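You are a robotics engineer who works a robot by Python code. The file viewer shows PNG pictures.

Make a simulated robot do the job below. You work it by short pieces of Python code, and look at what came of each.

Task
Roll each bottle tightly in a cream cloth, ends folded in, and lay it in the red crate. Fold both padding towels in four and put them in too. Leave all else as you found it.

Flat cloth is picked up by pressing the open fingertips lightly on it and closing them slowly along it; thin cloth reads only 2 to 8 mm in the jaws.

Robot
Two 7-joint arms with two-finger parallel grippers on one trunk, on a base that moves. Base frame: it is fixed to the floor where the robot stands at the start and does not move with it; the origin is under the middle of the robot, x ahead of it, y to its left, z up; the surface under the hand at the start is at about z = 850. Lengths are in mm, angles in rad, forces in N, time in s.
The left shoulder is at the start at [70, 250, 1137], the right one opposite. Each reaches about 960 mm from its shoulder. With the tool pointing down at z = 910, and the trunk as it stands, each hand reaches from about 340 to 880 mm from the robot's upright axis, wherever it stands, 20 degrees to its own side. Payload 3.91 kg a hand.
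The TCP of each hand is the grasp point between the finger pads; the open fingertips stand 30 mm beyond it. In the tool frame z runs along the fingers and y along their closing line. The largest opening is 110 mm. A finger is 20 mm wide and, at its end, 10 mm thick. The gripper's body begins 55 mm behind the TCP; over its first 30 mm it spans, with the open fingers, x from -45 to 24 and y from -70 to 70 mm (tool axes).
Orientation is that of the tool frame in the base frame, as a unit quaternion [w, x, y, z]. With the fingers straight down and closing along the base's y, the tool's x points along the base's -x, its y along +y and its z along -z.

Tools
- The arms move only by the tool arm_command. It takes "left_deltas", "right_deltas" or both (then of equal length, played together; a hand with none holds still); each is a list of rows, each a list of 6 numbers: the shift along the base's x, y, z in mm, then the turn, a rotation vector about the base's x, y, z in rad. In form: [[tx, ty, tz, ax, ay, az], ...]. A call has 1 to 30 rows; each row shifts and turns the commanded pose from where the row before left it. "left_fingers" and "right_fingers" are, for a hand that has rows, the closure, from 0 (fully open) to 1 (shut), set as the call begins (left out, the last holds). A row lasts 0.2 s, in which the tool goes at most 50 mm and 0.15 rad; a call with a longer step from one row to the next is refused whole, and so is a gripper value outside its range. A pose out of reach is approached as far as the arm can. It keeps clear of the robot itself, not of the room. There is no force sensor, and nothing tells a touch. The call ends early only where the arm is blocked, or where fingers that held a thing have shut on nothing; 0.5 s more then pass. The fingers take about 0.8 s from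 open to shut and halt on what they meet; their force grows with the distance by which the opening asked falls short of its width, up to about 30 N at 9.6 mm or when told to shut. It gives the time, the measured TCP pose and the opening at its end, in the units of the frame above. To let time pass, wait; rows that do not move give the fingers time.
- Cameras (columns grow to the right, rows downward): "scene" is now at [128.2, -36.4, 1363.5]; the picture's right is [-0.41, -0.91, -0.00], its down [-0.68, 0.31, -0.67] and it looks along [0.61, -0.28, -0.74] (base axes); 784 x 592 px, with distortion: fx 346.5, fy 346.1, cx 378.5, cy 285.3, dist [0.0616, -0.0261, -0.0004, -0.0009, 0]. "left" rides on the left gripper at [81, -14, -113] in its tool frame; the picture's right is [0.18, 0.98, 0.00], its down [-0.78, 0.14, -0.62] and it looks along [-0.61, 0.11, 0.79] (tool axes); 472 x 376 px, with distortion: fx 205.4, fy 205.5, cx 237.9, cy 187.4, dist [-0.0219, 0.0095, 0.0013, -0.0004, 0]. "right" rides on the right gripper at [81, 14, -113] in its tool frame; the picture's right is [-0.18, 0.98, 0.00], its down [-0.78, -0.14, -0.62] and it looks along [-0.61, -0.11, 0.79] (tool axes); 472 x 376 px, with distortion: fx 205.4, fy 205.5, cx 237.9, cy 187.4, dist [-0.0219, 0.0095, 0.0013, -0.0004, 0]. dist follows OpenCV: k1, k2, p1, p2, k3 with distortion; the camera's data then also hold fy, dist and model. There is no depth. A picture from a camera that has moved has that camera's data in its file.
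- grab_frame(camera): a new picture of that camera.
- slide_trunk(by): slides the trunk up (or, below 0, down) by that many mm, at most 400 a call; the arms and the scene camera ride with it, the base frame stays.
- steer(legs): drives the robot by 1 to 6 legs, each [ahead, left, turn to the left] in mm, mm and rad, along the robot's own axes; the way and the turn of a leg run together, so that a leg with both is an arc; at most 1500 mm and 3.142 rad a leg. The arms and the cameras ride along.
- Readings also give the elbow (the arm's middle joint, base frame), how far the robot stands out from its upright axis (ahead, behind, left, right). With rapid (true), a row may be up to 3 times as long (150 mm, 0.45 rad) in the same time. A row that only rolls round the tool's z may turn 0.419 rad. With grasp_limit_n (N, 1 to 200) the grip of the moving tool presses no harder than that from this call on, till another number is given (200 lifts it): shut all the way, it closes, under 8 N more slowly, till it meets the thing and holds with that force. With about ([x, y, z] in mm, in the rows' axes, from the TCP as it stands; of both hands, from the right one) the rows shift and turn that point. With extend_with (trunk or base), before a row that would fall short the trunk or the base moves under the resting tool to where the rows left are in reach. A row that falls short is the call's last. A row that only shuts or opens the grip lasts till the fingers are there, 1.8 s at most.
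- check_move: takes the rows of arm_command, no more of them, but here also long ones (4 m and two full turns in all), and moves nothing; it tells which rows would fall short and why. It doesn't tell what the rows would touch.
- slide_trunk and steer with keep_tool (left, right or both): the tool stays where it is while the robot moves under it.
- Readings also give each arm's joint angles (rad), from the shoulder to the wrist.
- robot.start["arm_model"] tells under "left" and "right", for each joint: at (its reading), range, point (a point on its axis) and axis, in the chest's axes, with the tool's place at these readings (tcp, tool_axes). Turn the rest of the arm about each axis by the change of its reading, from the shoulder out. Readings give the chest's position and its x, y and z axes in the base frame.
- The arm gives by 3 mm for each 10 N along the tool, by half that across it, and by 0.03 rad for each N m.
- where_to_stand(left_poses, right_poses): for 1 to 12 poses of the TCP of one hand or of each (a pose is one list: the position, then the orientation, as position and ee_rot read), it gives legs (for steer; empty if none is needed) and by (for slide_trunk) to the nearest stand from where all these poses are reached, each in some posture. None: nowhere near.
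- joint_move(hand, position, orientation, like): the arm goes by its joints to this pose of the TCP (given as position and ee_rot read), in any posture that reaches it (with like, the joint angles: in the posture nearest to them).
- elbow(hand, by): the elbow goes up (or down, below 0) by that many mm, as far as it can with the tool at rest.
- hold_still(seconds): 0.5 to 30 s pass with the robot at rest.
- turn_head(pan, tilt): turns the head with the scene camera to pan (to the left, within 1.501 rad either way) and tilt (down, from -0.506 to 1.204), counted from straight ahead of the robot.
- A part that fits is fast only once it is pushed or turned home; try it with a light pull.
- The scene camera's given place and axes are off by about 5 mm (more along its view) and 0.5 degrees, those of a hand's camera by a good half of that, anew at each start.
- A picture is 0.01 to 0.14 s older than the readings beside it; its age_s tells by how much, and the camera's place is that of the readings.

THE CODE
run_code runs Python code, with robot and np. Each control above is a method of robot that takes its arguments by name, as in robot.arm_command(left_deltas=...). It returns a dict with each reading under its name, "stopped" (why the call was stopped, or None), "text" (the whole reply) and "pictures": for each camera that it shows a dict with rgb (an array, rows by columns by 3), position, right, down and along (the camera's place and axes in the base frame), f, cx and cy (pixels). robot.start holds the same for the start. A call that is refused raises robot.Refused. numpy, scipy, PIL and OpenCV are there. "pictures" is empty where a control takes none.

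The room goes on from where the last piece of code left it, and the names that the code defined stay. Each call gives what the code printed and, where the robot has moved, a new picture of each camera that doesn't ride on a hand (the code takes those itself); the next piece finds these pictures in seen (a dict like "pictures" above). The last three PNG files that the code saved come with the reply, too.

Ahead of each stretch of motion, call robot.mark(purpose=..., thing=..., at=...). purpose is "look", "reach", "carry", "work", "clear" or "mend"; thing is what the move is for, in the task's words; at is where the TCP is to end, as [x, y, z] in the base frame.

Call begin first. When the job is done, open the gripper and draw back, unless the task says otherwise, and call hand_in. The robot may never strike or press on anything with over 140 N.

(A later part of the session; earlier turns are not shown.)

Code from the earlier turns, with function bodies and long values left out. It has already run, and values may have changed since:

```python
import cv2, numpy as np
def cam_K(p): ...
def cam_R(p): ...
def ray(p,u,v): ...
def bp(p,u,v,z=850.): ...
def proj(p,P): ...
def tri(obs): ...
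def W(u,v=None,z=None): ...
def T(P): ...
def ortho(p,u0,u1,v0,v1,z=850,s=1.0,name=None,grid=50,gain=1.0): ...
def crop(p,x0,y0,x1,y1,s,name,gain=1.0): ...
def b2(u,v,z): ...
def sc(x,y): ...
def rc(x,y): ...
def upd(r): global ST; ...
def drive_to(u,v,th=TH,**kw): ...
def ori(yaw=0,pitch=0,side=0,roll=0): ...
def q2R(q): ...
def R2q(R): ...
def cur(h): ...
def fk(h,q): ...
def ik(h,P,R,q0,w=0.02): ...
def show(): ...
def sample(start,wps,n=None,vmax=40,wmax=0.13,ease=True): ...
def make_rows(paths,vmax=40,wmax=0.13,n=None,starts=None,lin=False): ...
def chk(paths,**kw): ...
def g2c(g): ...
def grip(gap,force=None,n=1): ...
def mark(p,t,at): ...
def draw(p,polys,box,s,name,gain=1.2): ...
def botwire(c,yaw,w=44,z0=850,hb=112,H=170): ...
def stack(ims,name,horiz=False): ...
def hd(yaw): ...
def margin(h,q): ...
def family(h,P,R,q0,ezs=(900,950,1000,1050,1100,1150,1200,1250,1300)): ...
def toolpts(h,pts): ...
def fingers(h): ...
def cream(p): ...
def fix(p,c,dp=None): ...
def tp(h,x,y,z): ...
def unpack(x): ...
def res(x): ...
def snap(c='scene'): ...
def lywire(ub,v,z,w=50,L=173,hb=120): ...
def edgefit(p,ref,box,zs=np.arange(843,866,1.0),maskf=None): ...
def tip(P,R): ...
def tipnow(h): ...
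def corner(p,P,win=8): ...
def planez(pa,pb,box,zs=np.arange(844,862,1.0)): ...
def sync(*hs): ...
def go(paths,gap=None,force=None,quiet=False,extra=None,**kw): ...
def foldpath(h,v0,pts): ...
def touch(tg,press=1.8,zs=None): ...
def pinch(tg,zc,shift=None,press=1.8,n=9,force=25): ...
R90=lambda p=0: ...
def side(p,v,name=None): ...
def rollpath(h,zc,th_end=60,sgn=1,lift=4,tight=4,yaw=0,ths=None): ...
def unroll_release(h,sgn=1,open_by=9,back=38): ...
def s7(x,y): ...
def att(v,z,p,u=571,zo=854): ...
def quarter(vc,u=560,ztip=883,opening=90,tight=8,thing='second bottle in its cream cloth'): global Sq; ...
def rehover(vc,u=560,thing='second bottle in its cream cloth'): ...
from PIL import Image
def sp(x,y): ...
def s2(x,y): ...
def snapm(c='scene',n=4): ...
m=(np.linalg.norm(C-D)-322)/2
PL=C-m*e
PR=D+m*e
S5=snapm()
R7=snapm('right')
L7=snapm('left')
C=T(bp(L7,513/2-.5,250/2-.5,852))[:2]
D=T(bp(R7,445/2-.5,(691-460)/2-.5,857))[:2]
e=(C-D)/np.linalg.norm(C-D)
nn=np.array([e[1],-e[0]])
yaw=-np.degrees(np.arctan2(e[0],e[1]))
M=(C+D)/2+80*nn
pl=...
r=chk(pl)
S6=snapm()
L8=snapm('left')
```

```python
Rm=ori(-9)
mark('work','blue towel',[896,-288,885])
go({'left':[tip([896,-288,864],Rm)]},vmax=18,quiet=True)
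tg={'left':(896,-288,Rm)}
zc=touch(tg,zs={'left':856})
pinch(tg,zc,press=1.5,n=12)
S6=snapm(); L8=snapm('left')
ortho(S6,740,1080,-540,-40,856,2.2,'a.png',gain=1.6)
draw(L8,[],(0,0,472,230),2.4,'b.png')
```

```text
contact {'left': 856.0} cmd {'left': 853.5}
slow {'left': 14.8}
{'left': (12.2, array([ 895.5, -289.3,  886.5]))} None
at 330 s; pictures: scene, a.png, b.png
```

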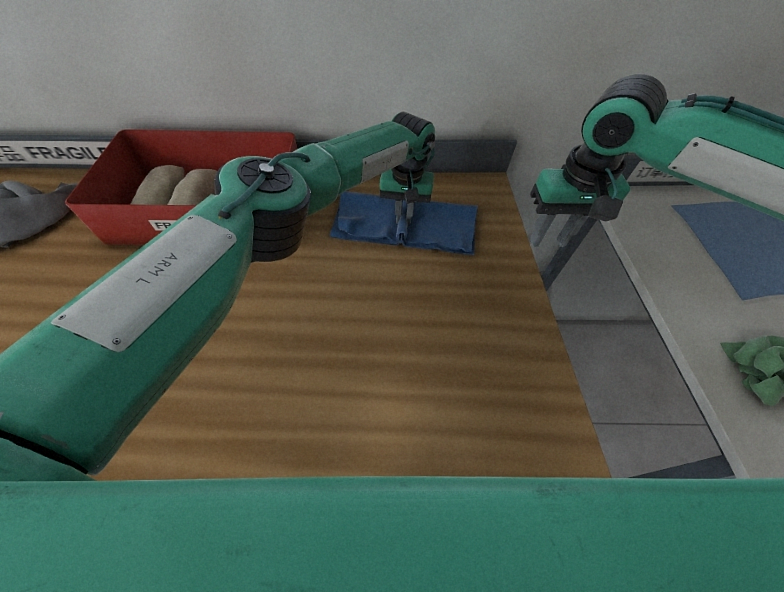

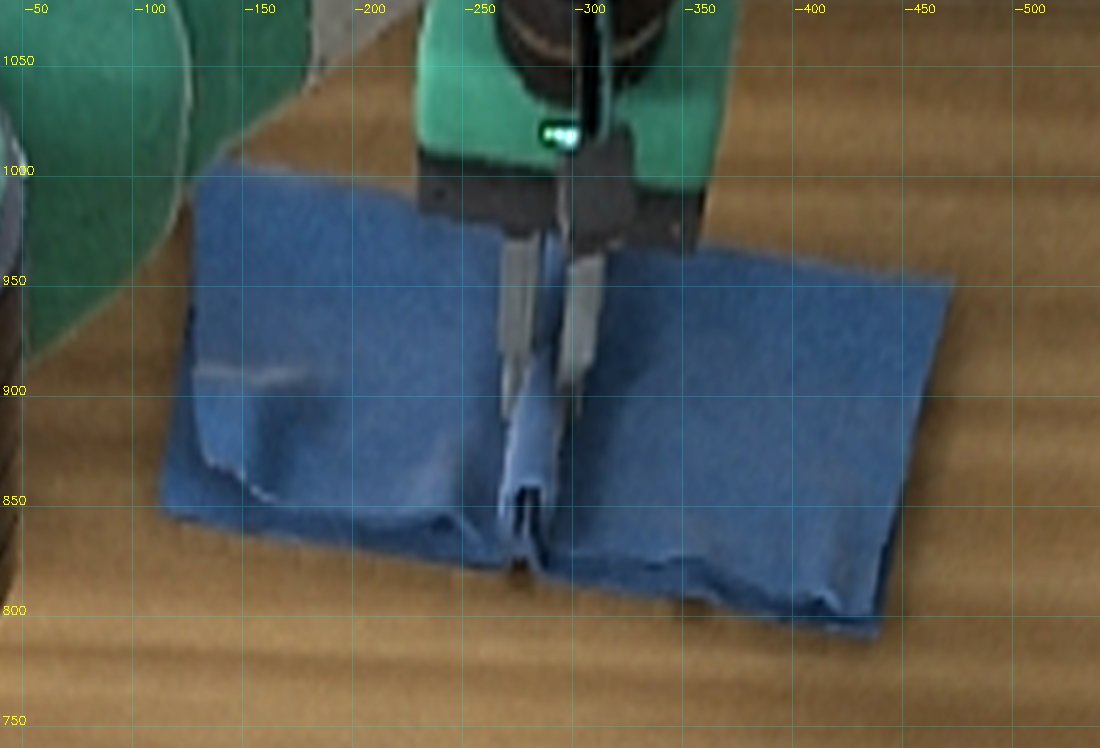

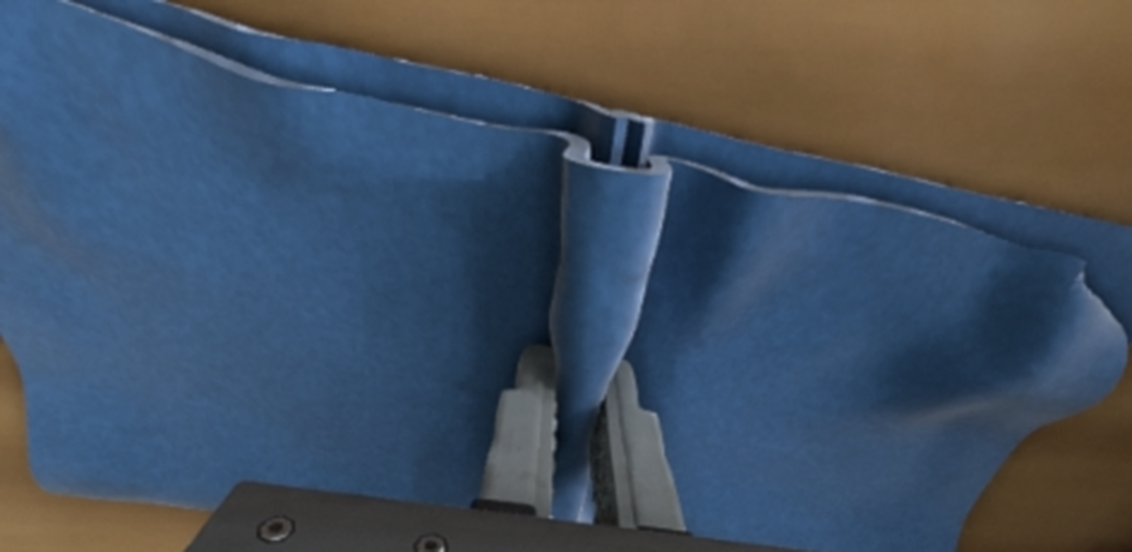

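```python
mark('work','blue towel',[860,-215,1200])
pl={'left':[tip([896,-288,930],Rm),tip([890,-282,1030],ori(-6)),tip([860,-215,1170],ori(0))]}
r=chk(pl)
if 'every row' in r['text']:
    go(pl,vmax=30)
S7=snapm(); L9=snapm('left')
crop(S7,290,20,470,240,4.5,'a.png',2.0)
draw(L9,[],(0,0,472,230),2.4,'b.png')
```

```text
9 rows: every row is in reach
left 12 rows -> tcp [ 859.1 -215.3 1200.4] tip [ 859.  -215.2 1170.4] err [-0.9 -0.3  0.4] 0.005 gap 12.2 t 333.5
at 336 s; pictures: scene, a.png, b.png
```

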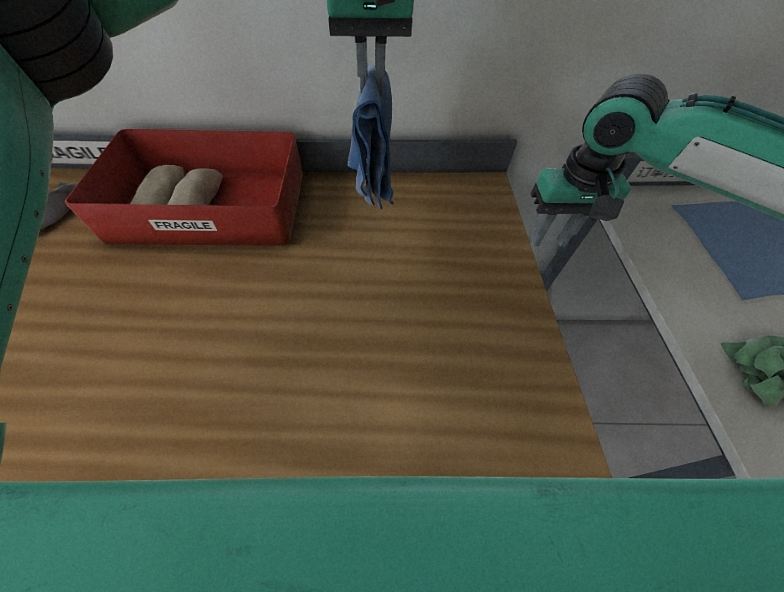

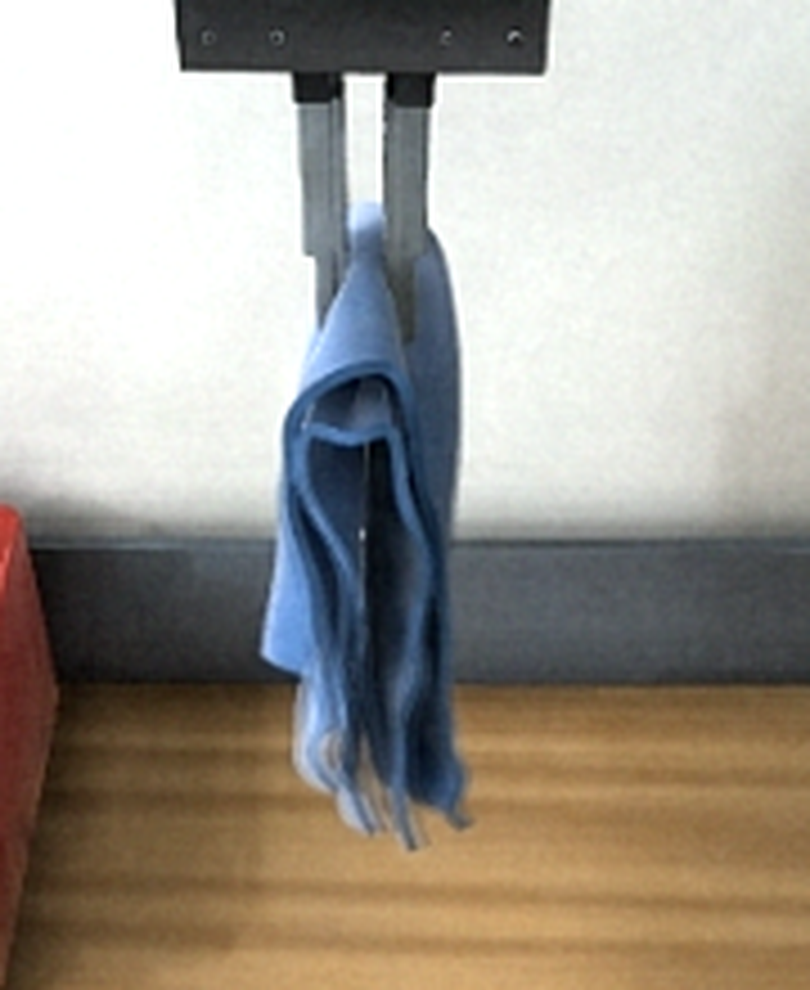

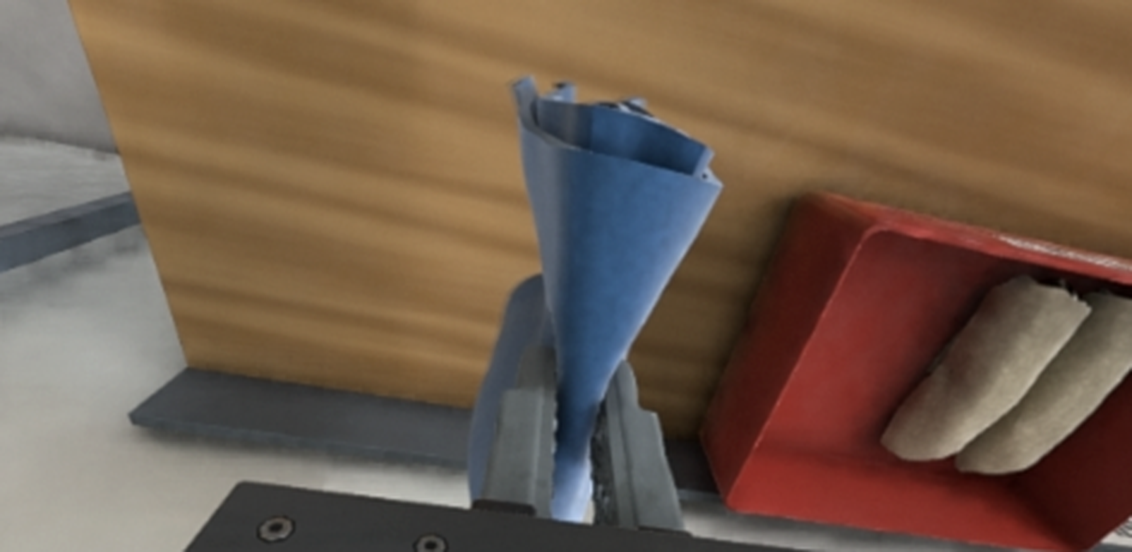

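```python
mark('carry','blue towel',[865,10,1200])
r=drive_to(148,0); sync(); show()
S8=snapm(); L10=snapm('left')
ortho(S8,780,1120,-60,420,860,2.2,'a.png',gain=1.6)
ortho(L10,780,1120,-60,420,858,2.2,'b.png',gain=1.4)
def U(u,z,t,v=88): return tip([u,v,z],ori(90,0,-t))
pl={'left':[tip([930,55,1165],ori(50,0,-15)),U(1000,1120,33),U(1015,1040,35),U(1012,1015,35),U(970,995,28),U(925,945,12),U(900,903,0)]}
r=chk(pl)
```

```text
base [151.3  -1.5] -0.002 None
left [ 865.6   -4.4 1200.2] z-axis [-0.  0. -1.] y-axis [0.01 1.   0.  ] gap 12.2 q [ 1.91  0.09 -1.76  0.94 -1.21  1.65 -2.31] elb [ 601.  260. 1359.]
right [ 694.4 -299.1 1039.2] z-axis [ 0.  0. -1.] y-axis [0.01 1.   0.  ] gap 34.1 q [ 1.48  1.   -1.45  1.93  1.54 -1.62  0.93] elb [ 450. -580. 1211.]
22 rows: every row is in reach
at 343 s; pictures: scene, a.png, b.png
```

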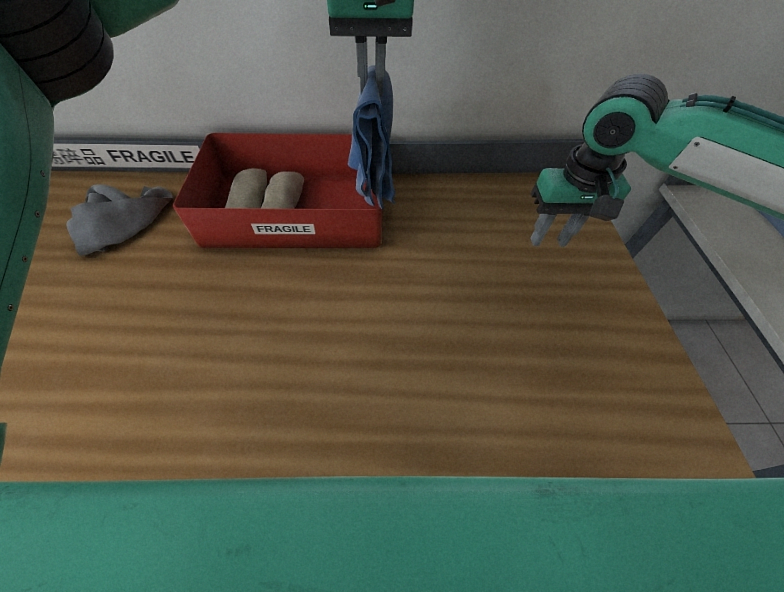

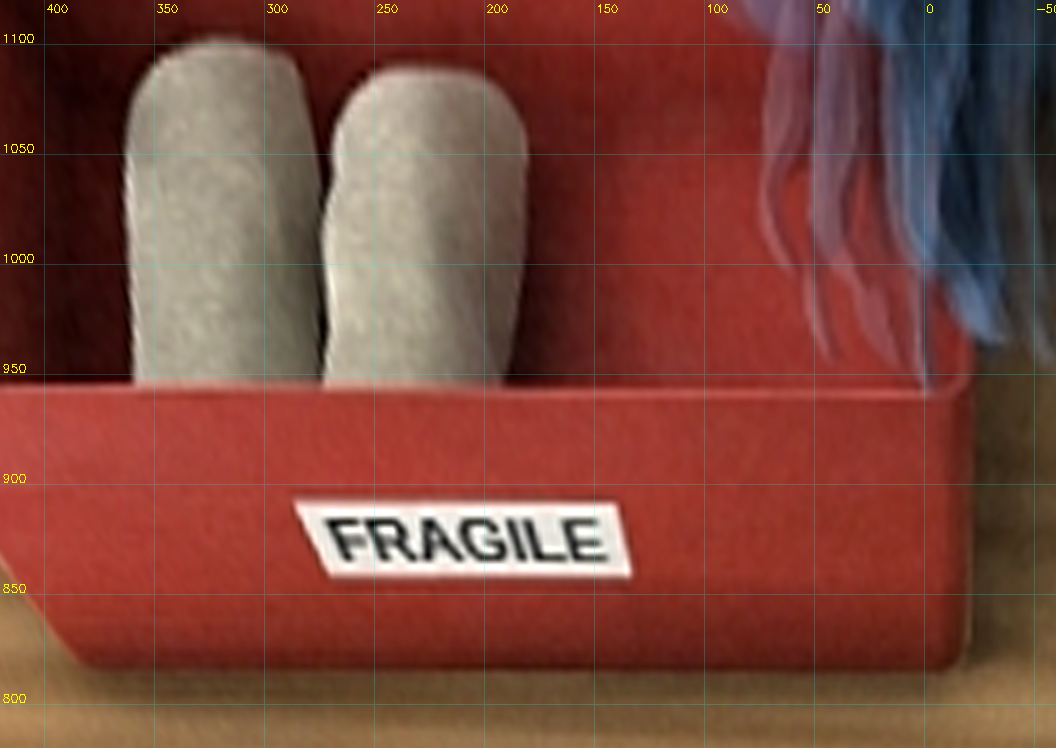

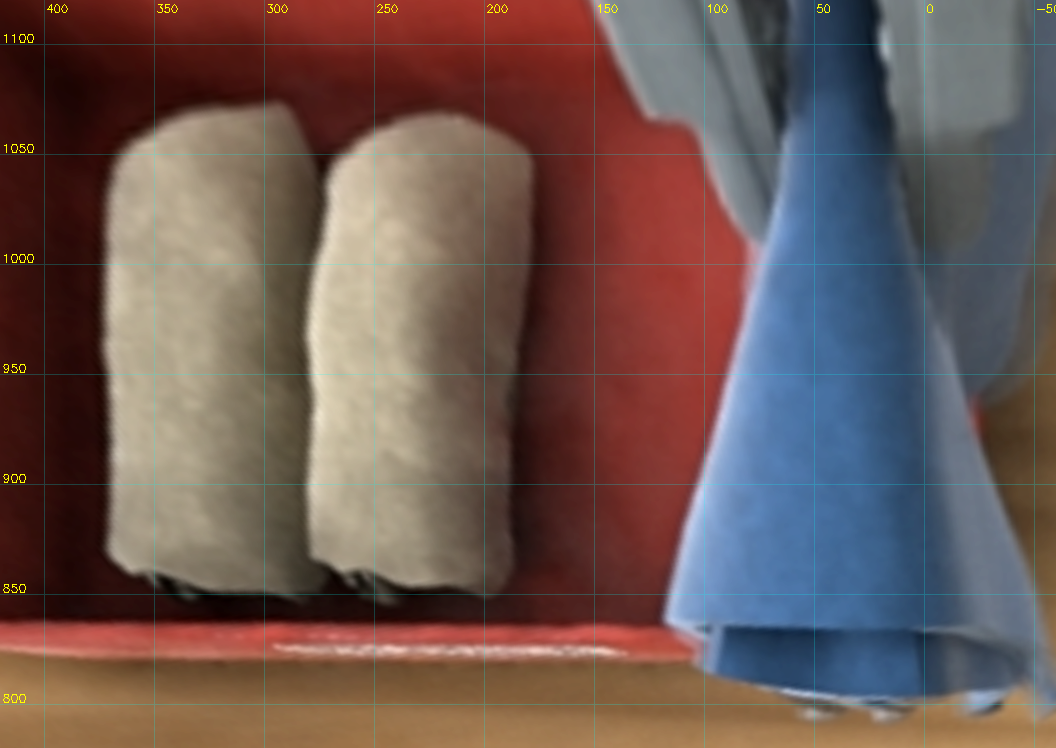

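```python
def U(u,z,t,v=82): return tip([u,v,z],ori(90,0,-t))
mark('carry','blue towel',[995,82,1060])
pl={'left':[tip([925,50,1168],ori(50,0,-15)),U(985,1130,32),U(1008,1036,36)]}
go(pl,vmax=25,wmax=0.11)
S9=snapm(); L11=snapm('left')
crop(S9,250,60,420,230,5,'a.png',1.8)
draw(L11,[],(0,0,472,260),2.4,'b.png')
```

```text
left 20 rows -> tcp [ 989.7   81.8 1060.5] tip [1007.2   82.  1036.1] err [-0.6 -0.2  0.2] 0.009 gap 10.4 t 348.0
at 350 s; pictures: scene, a.png, b.png
```

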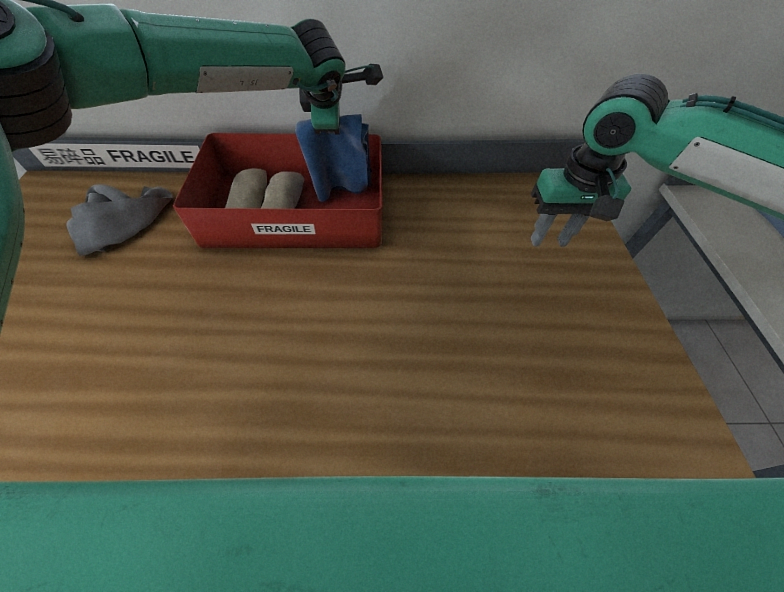

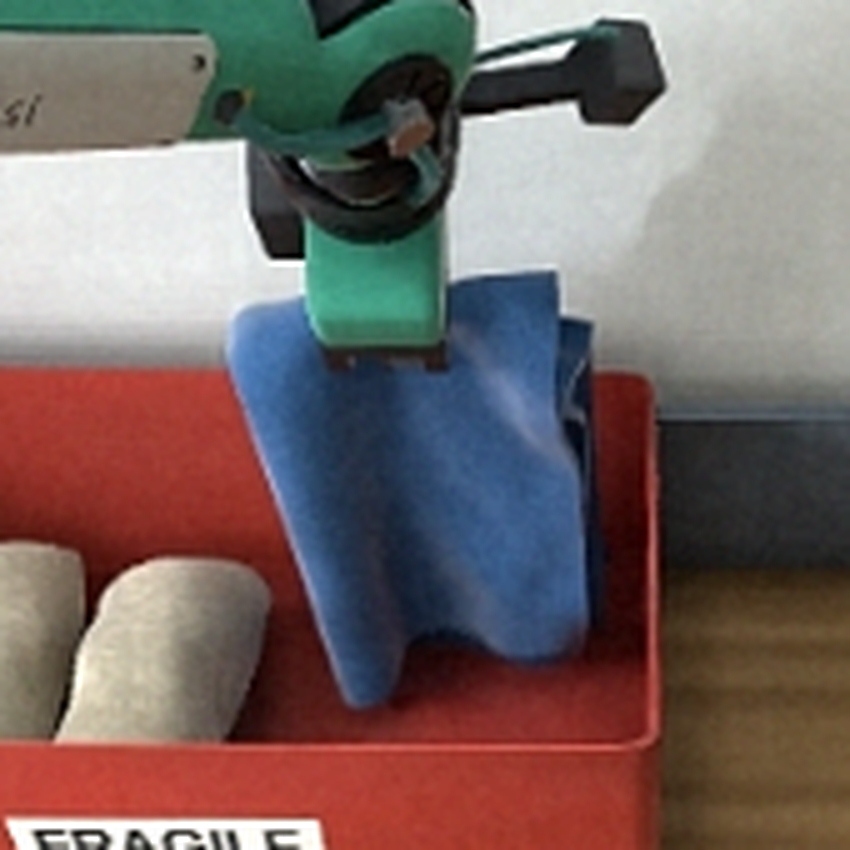

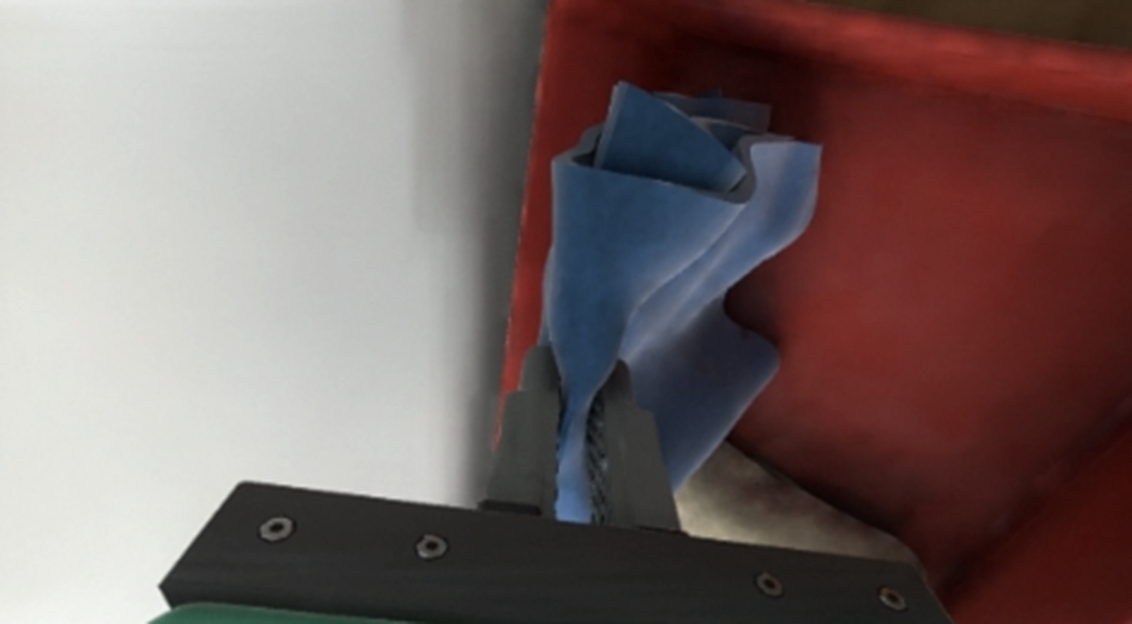

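```python
def s9(x,y): return (250+x/5-.5,60+y/5-.5)
def l11(x,y): return (x/2.4-.5,y/2.4-.5)
for a,b in[((365,708),(779,352)),((535,662),(812,222)),((440,632),(724,300)),((556,271),(553,159)),((592,322),(620,82))]:
    X,e_=tri([(S9,*s9(*a)),(L11,*l11(*b))]);print(T(X).round(),np.round(e_,1))
crop(L11,200,10,370,220,5,'b.png',1.8)
```

```text
[977. 121. 851.] [5.7 5.7]
[986.  40. 876.] [0.2 0.2]
[1014.   90.  872.] [1.6 1.6]
[1017.   21. 1054.] [1.4 1.4]
[1015.    5. 1033.] [2.5 2.5]
at 350 s; pictures: b.png
```

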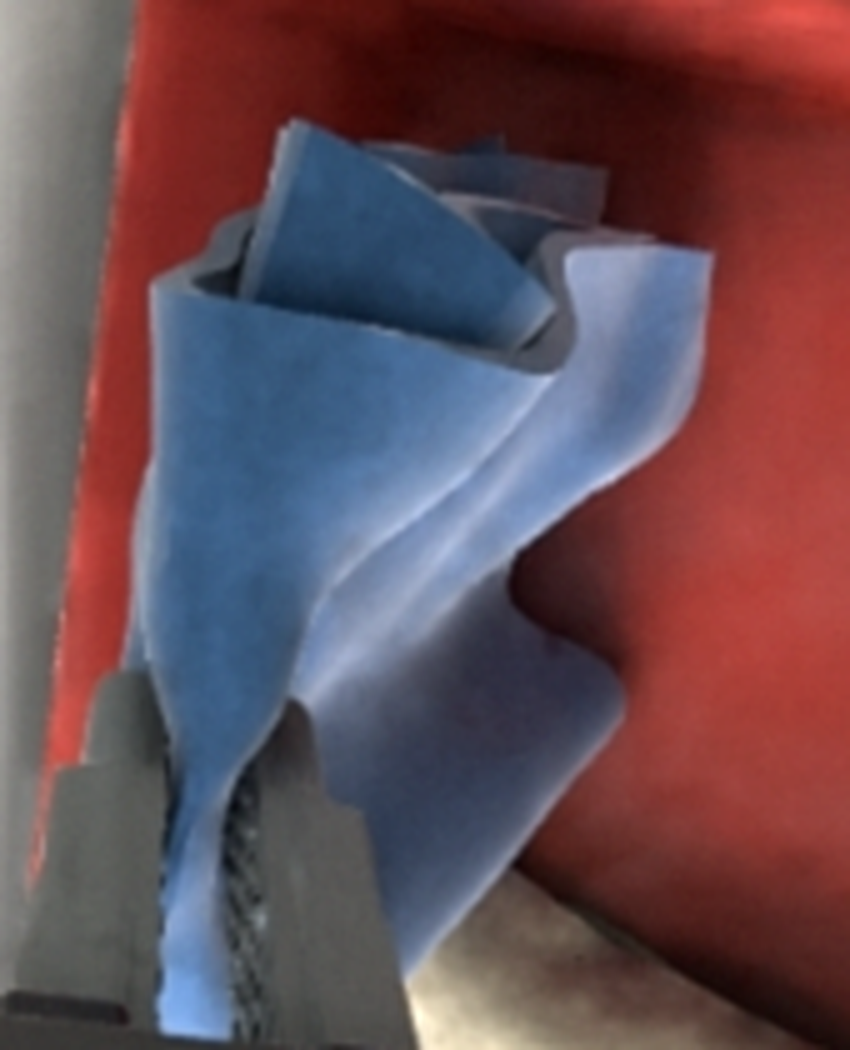

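```python
mark('carry','blue towel',[860,82,1075])
pl={'left':[U(940,1052,24),U(862,1046,12)]}
r=chk({'left':pl['left']+[U(870,1030,12),U(905,1008,14),U(950,960,16),U(995,888,18),U(1035,900,24)]})
if 'every row' in r['text']:
    go(pl,vmax=22,wmax=0.1)
S9=snapm(); L11=snapm('left')
crop(S9,250,80,420,250,5,'a.png',1.8)
draw(L11,[],(0,0,472,260),2.4,'b.png',1.5)
```

```text
10 rows: every row is in reach
left 7 rows -> tcp [ 855.1   82.9 1076.1] tip [ 861.5   82.9 1046.8] err [-0.7  0.9  0.8] 0.007 gap 10.1 t 351.5
at 353 s; pictures: scene, a.png, b.png
```

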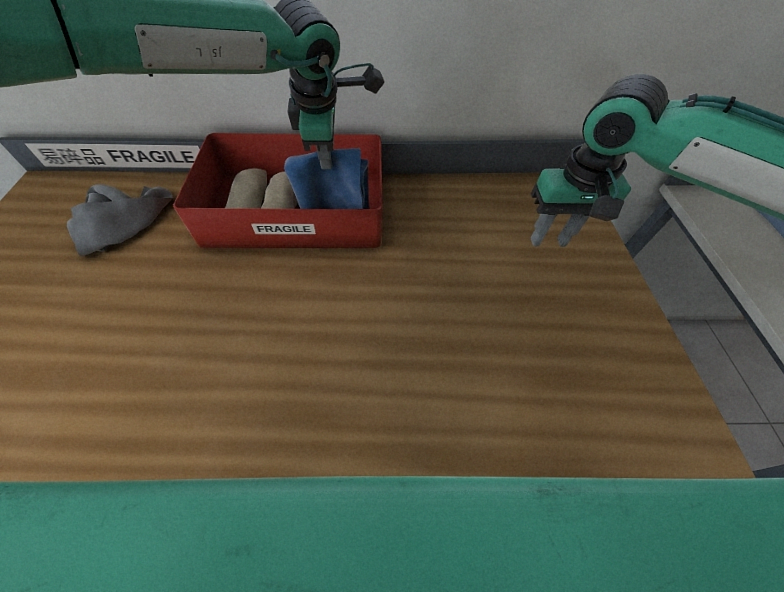

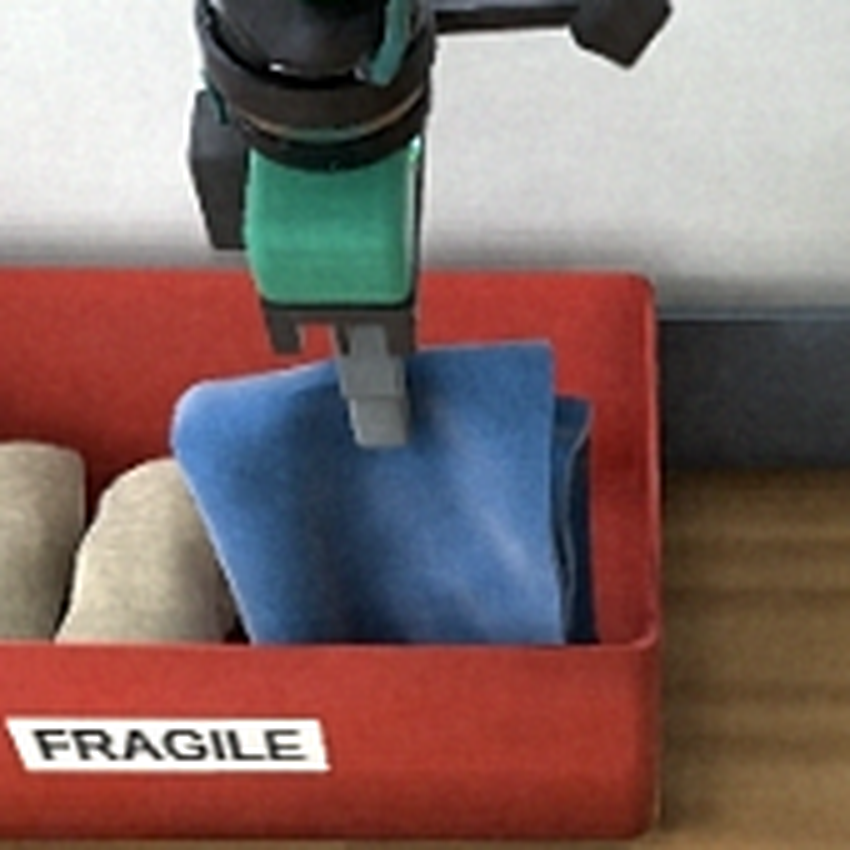

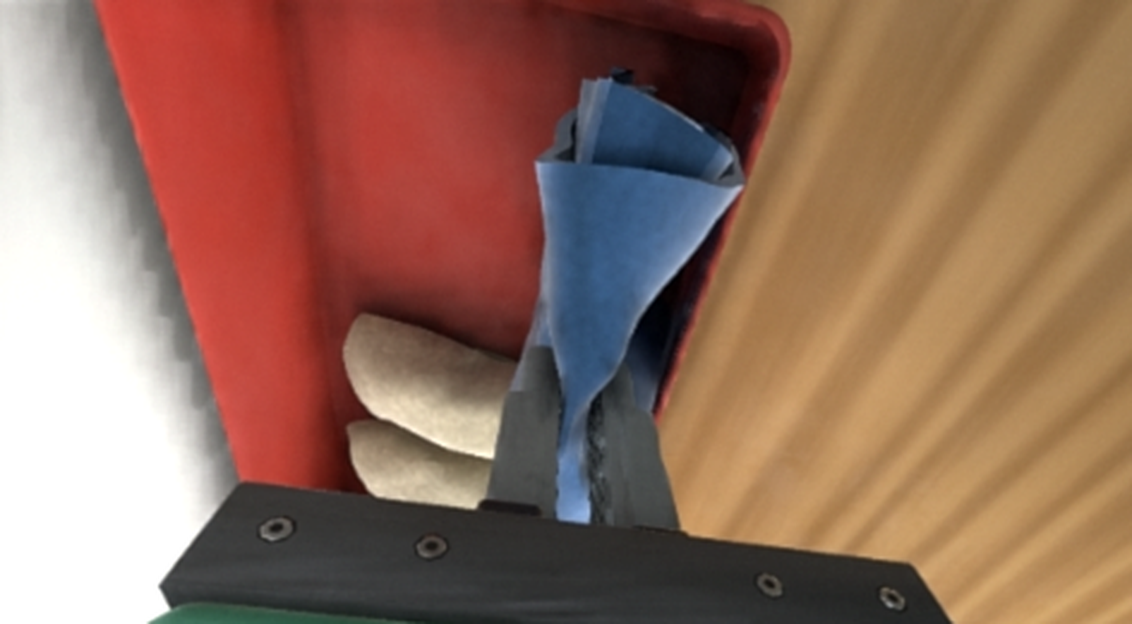

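```python
mark('carry','blue towel',[960,82,965])
pl={'left':[U(866,1030,10),U(898,1010,9),U(940,972,10),U(968,935,12)]}
go(pl,vmax=18,wmax=0.1)
S9=snapm(); L11=snapm('left')
crop(S9,250,80,420,250,5,'a.png',1.8)
draw(L11,[],(0,0,472,260),2.4,'b.png',1.5)
```

```text
left 9 rows -> tcp [961.9  82.1 964.4] tip [967.9  82.1 935. ] err [0.1 0.1 0.1] 0.007 gap 10.1 t 355.1
at 355 s; pictures: scene, a.png, b.png
```

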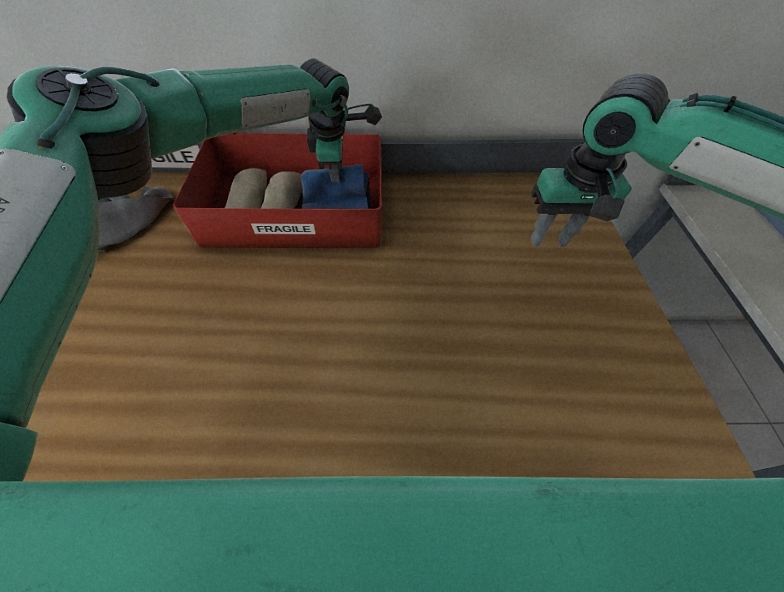

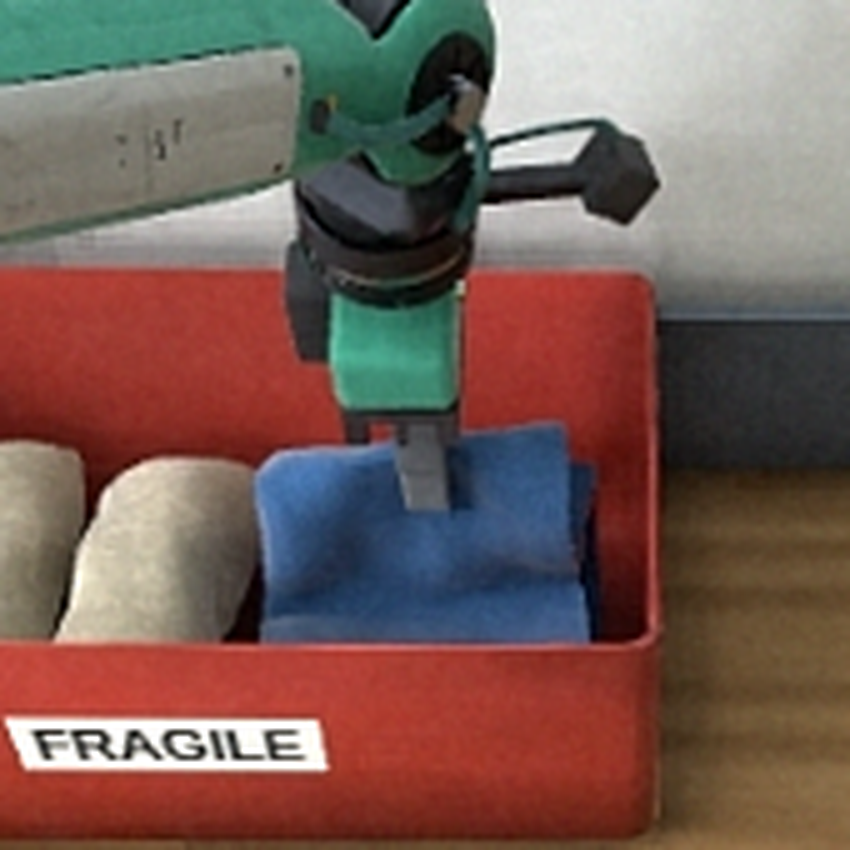

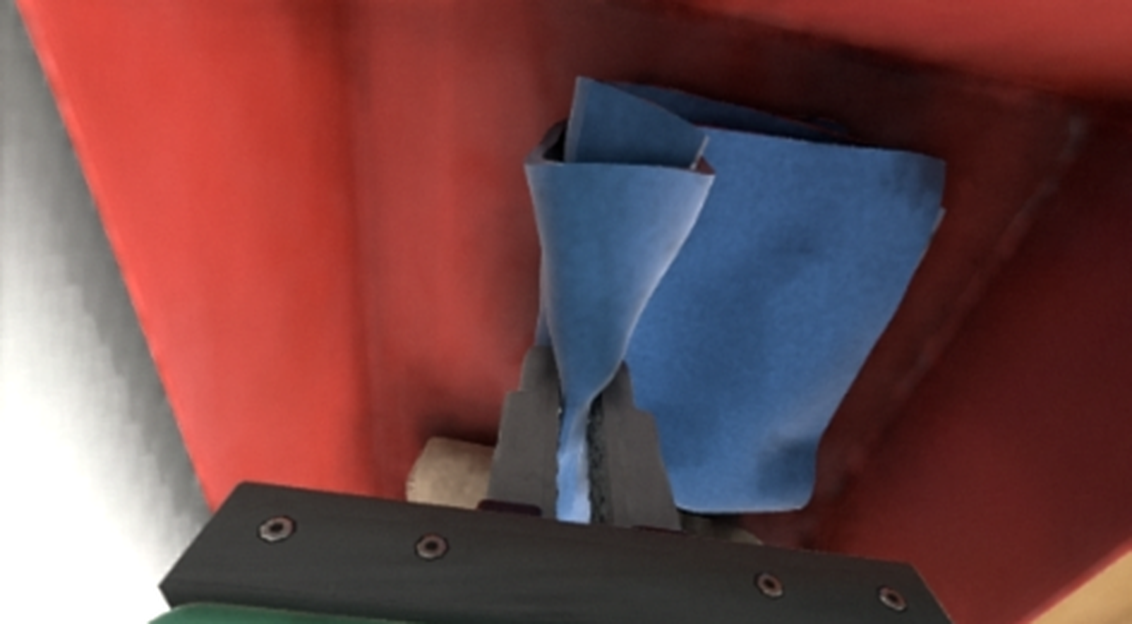

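```python
for x,y,z in[(945,160,868),(815,505,868),(848,122,862),(1080,120,857),(360,200,857)]: print(T(bp(L11,*l11(x,y),z)).round())
pl={'left':[U(985,908,15),U(1000,888,18)]}
go(pl,vmax=15,wmax=0.1)
S9=snapm(); L12=snapm('left')
draw(L12,[],(0,0,472,260),2.4,'b.png',1.5)
```

```text
[869.   4. 868.]
[840. 155. 868.]
[902.  -0. 862.]
[832. -14. 857.]
[1087.   65.  857.]
left 4 rows -> tcp [990.2  82.2 916.6] tip [999.4  82.3 888. ] err [-0.5  0.2  0.1] 0.005 gap 10.1 t 356.6
at 357 s; pictures: scene, b.png
```

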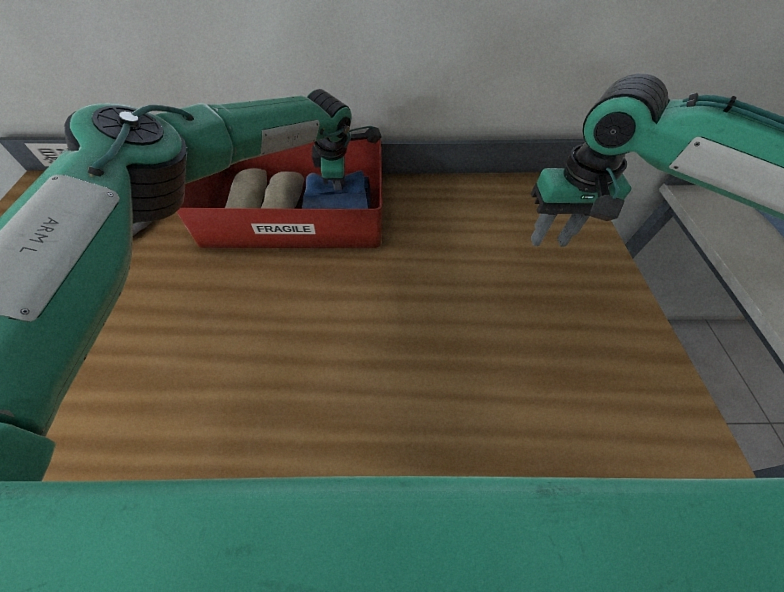

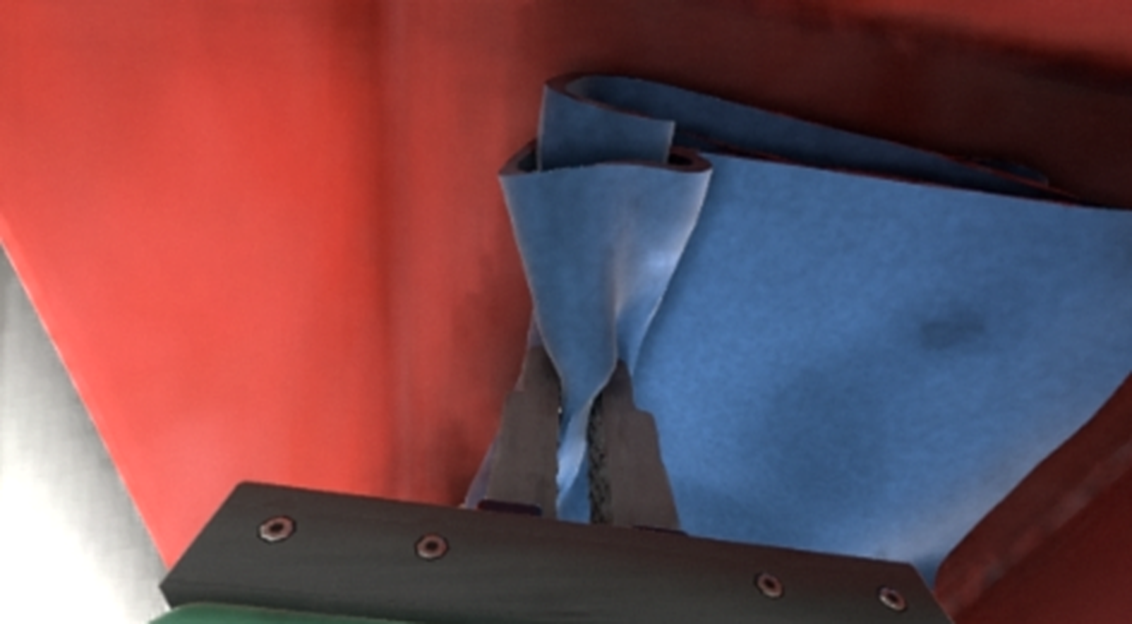

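```python
mark('clear','blue towel',[1025,82,925])
pl={'left':[U(1019,891,20),U(1036,901,23)]}
r=chk(pl)
if 'every row' in r['text']:
    go(pl,gap={'left':42},n=5)
S9=snapm(); L12=snapm('left')
draw(L12,[],(0,0,472,260),2.4,'b.png',1.5)
```

```text
1 rows: every row is in reach
left 5 rows -> tcp [1024.6   82.3  928.2] tip [1036.3   82.5  900.6] err [ 0.3  0.3 -0.4] 0.008 gap 42.1 t 358.0
at 358 s; pictures: scene, b.png
```

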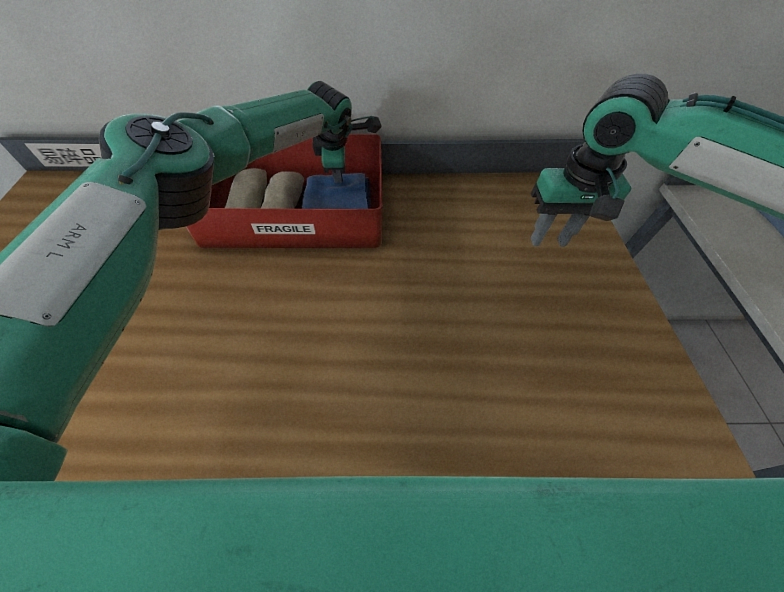

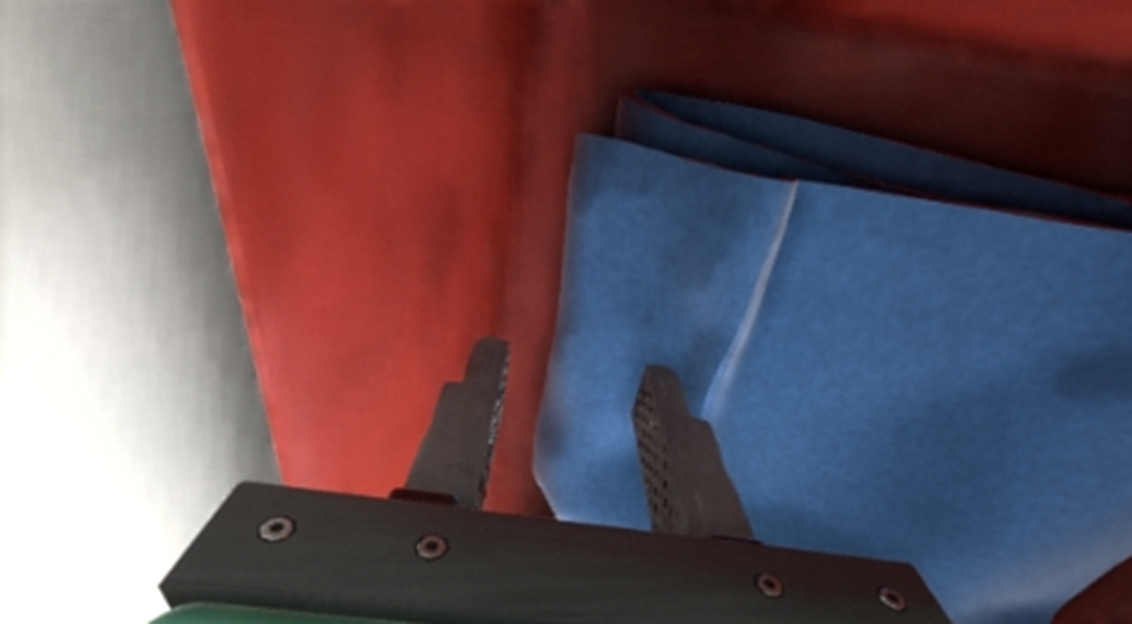

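```python
mark('clear','blue towel',[940,85,1060])
pl={'left':[U(1005,965,20),tip([945,85,1030],ori(80,0,-8))]}
go(pl,vmax=35)
S9=snapm(); L12=snapm('left')
draw(L12,[],(0,0,472,260),2.4,'b.png',1.5)
ortho(L12,810,1090,-40,240,868,3.2,'a.png',gain=1.5)
```

```text
left 5 rows -> tcp [ 940.8   85.8 1059.8] tip [ 945.    85.2 1030.1] err [-0.1  0.1  0.1] 0.005 gap 42.1 t 359.5
at 359 s; pictures: scene, b.png, a.png
```

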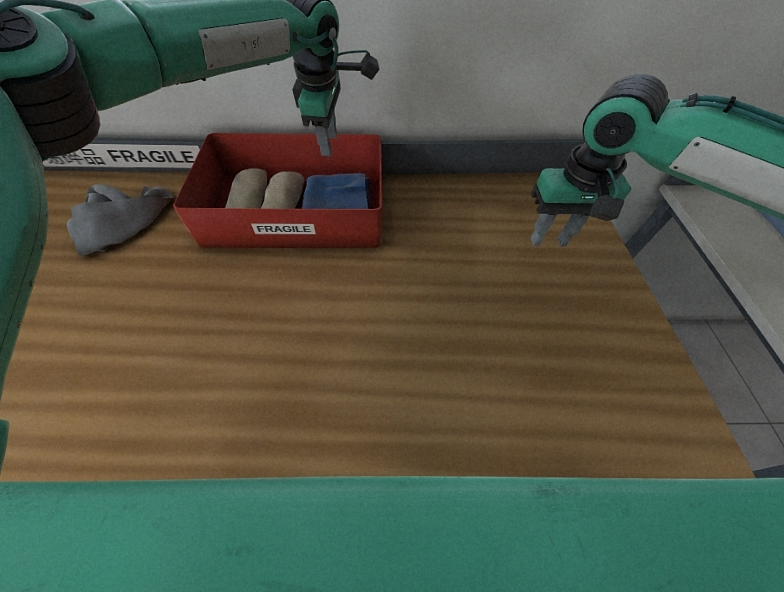

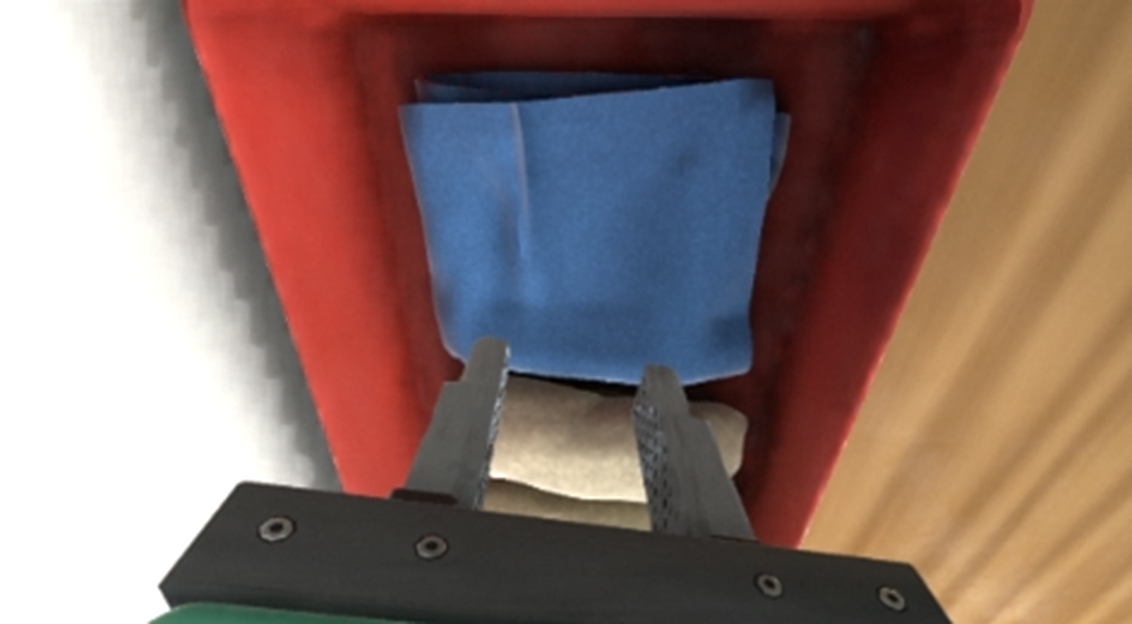

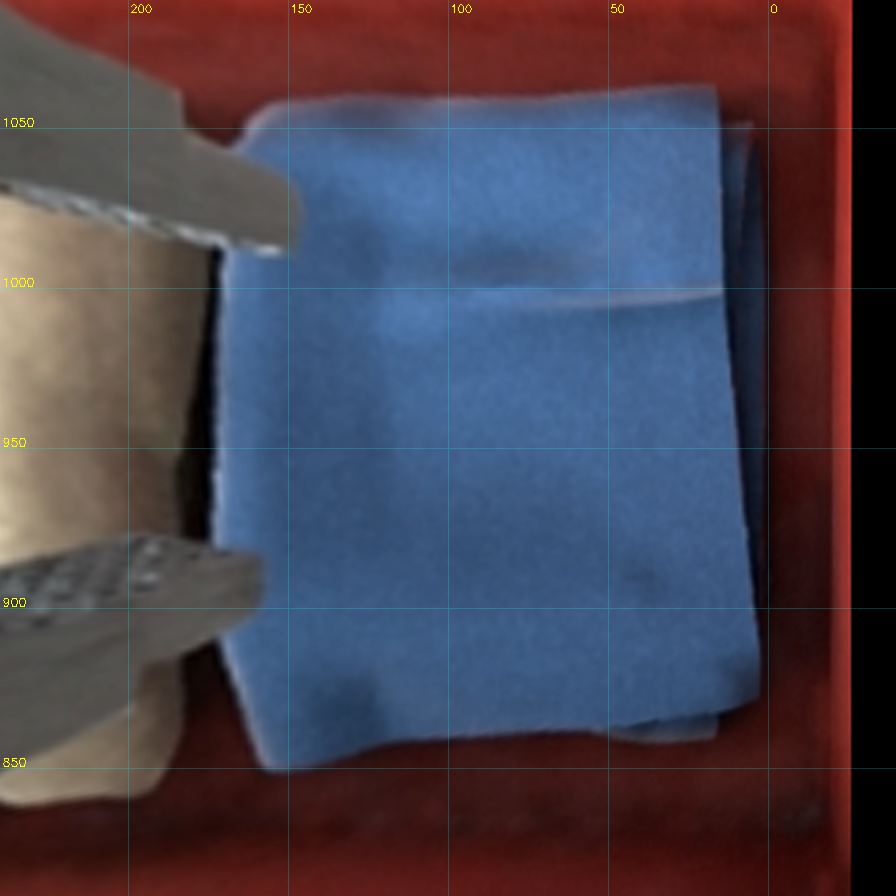

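```python
Lm=snapm('left',8)
def gam(p,x0,y0,x1,y1,s,g=0.55):
    a=(p['rgb'][y0:y1,x0:x1]/255.)**g
    im=Image.fromarray((np.clip(a*1.15,0,1)*255).astype(np.uint8)); return im.resize((int(im.width*s),int(im.height*s)),Image.LANCZOS)
stack([gam(Lm,160,15,345,75,6),gam(L11,220,20,405,85,6)],'a.png')
gam(Lm,270,20,360,180,6).save('b.png')
```

```text
at 359 s; pictures: a.png, b.png
```

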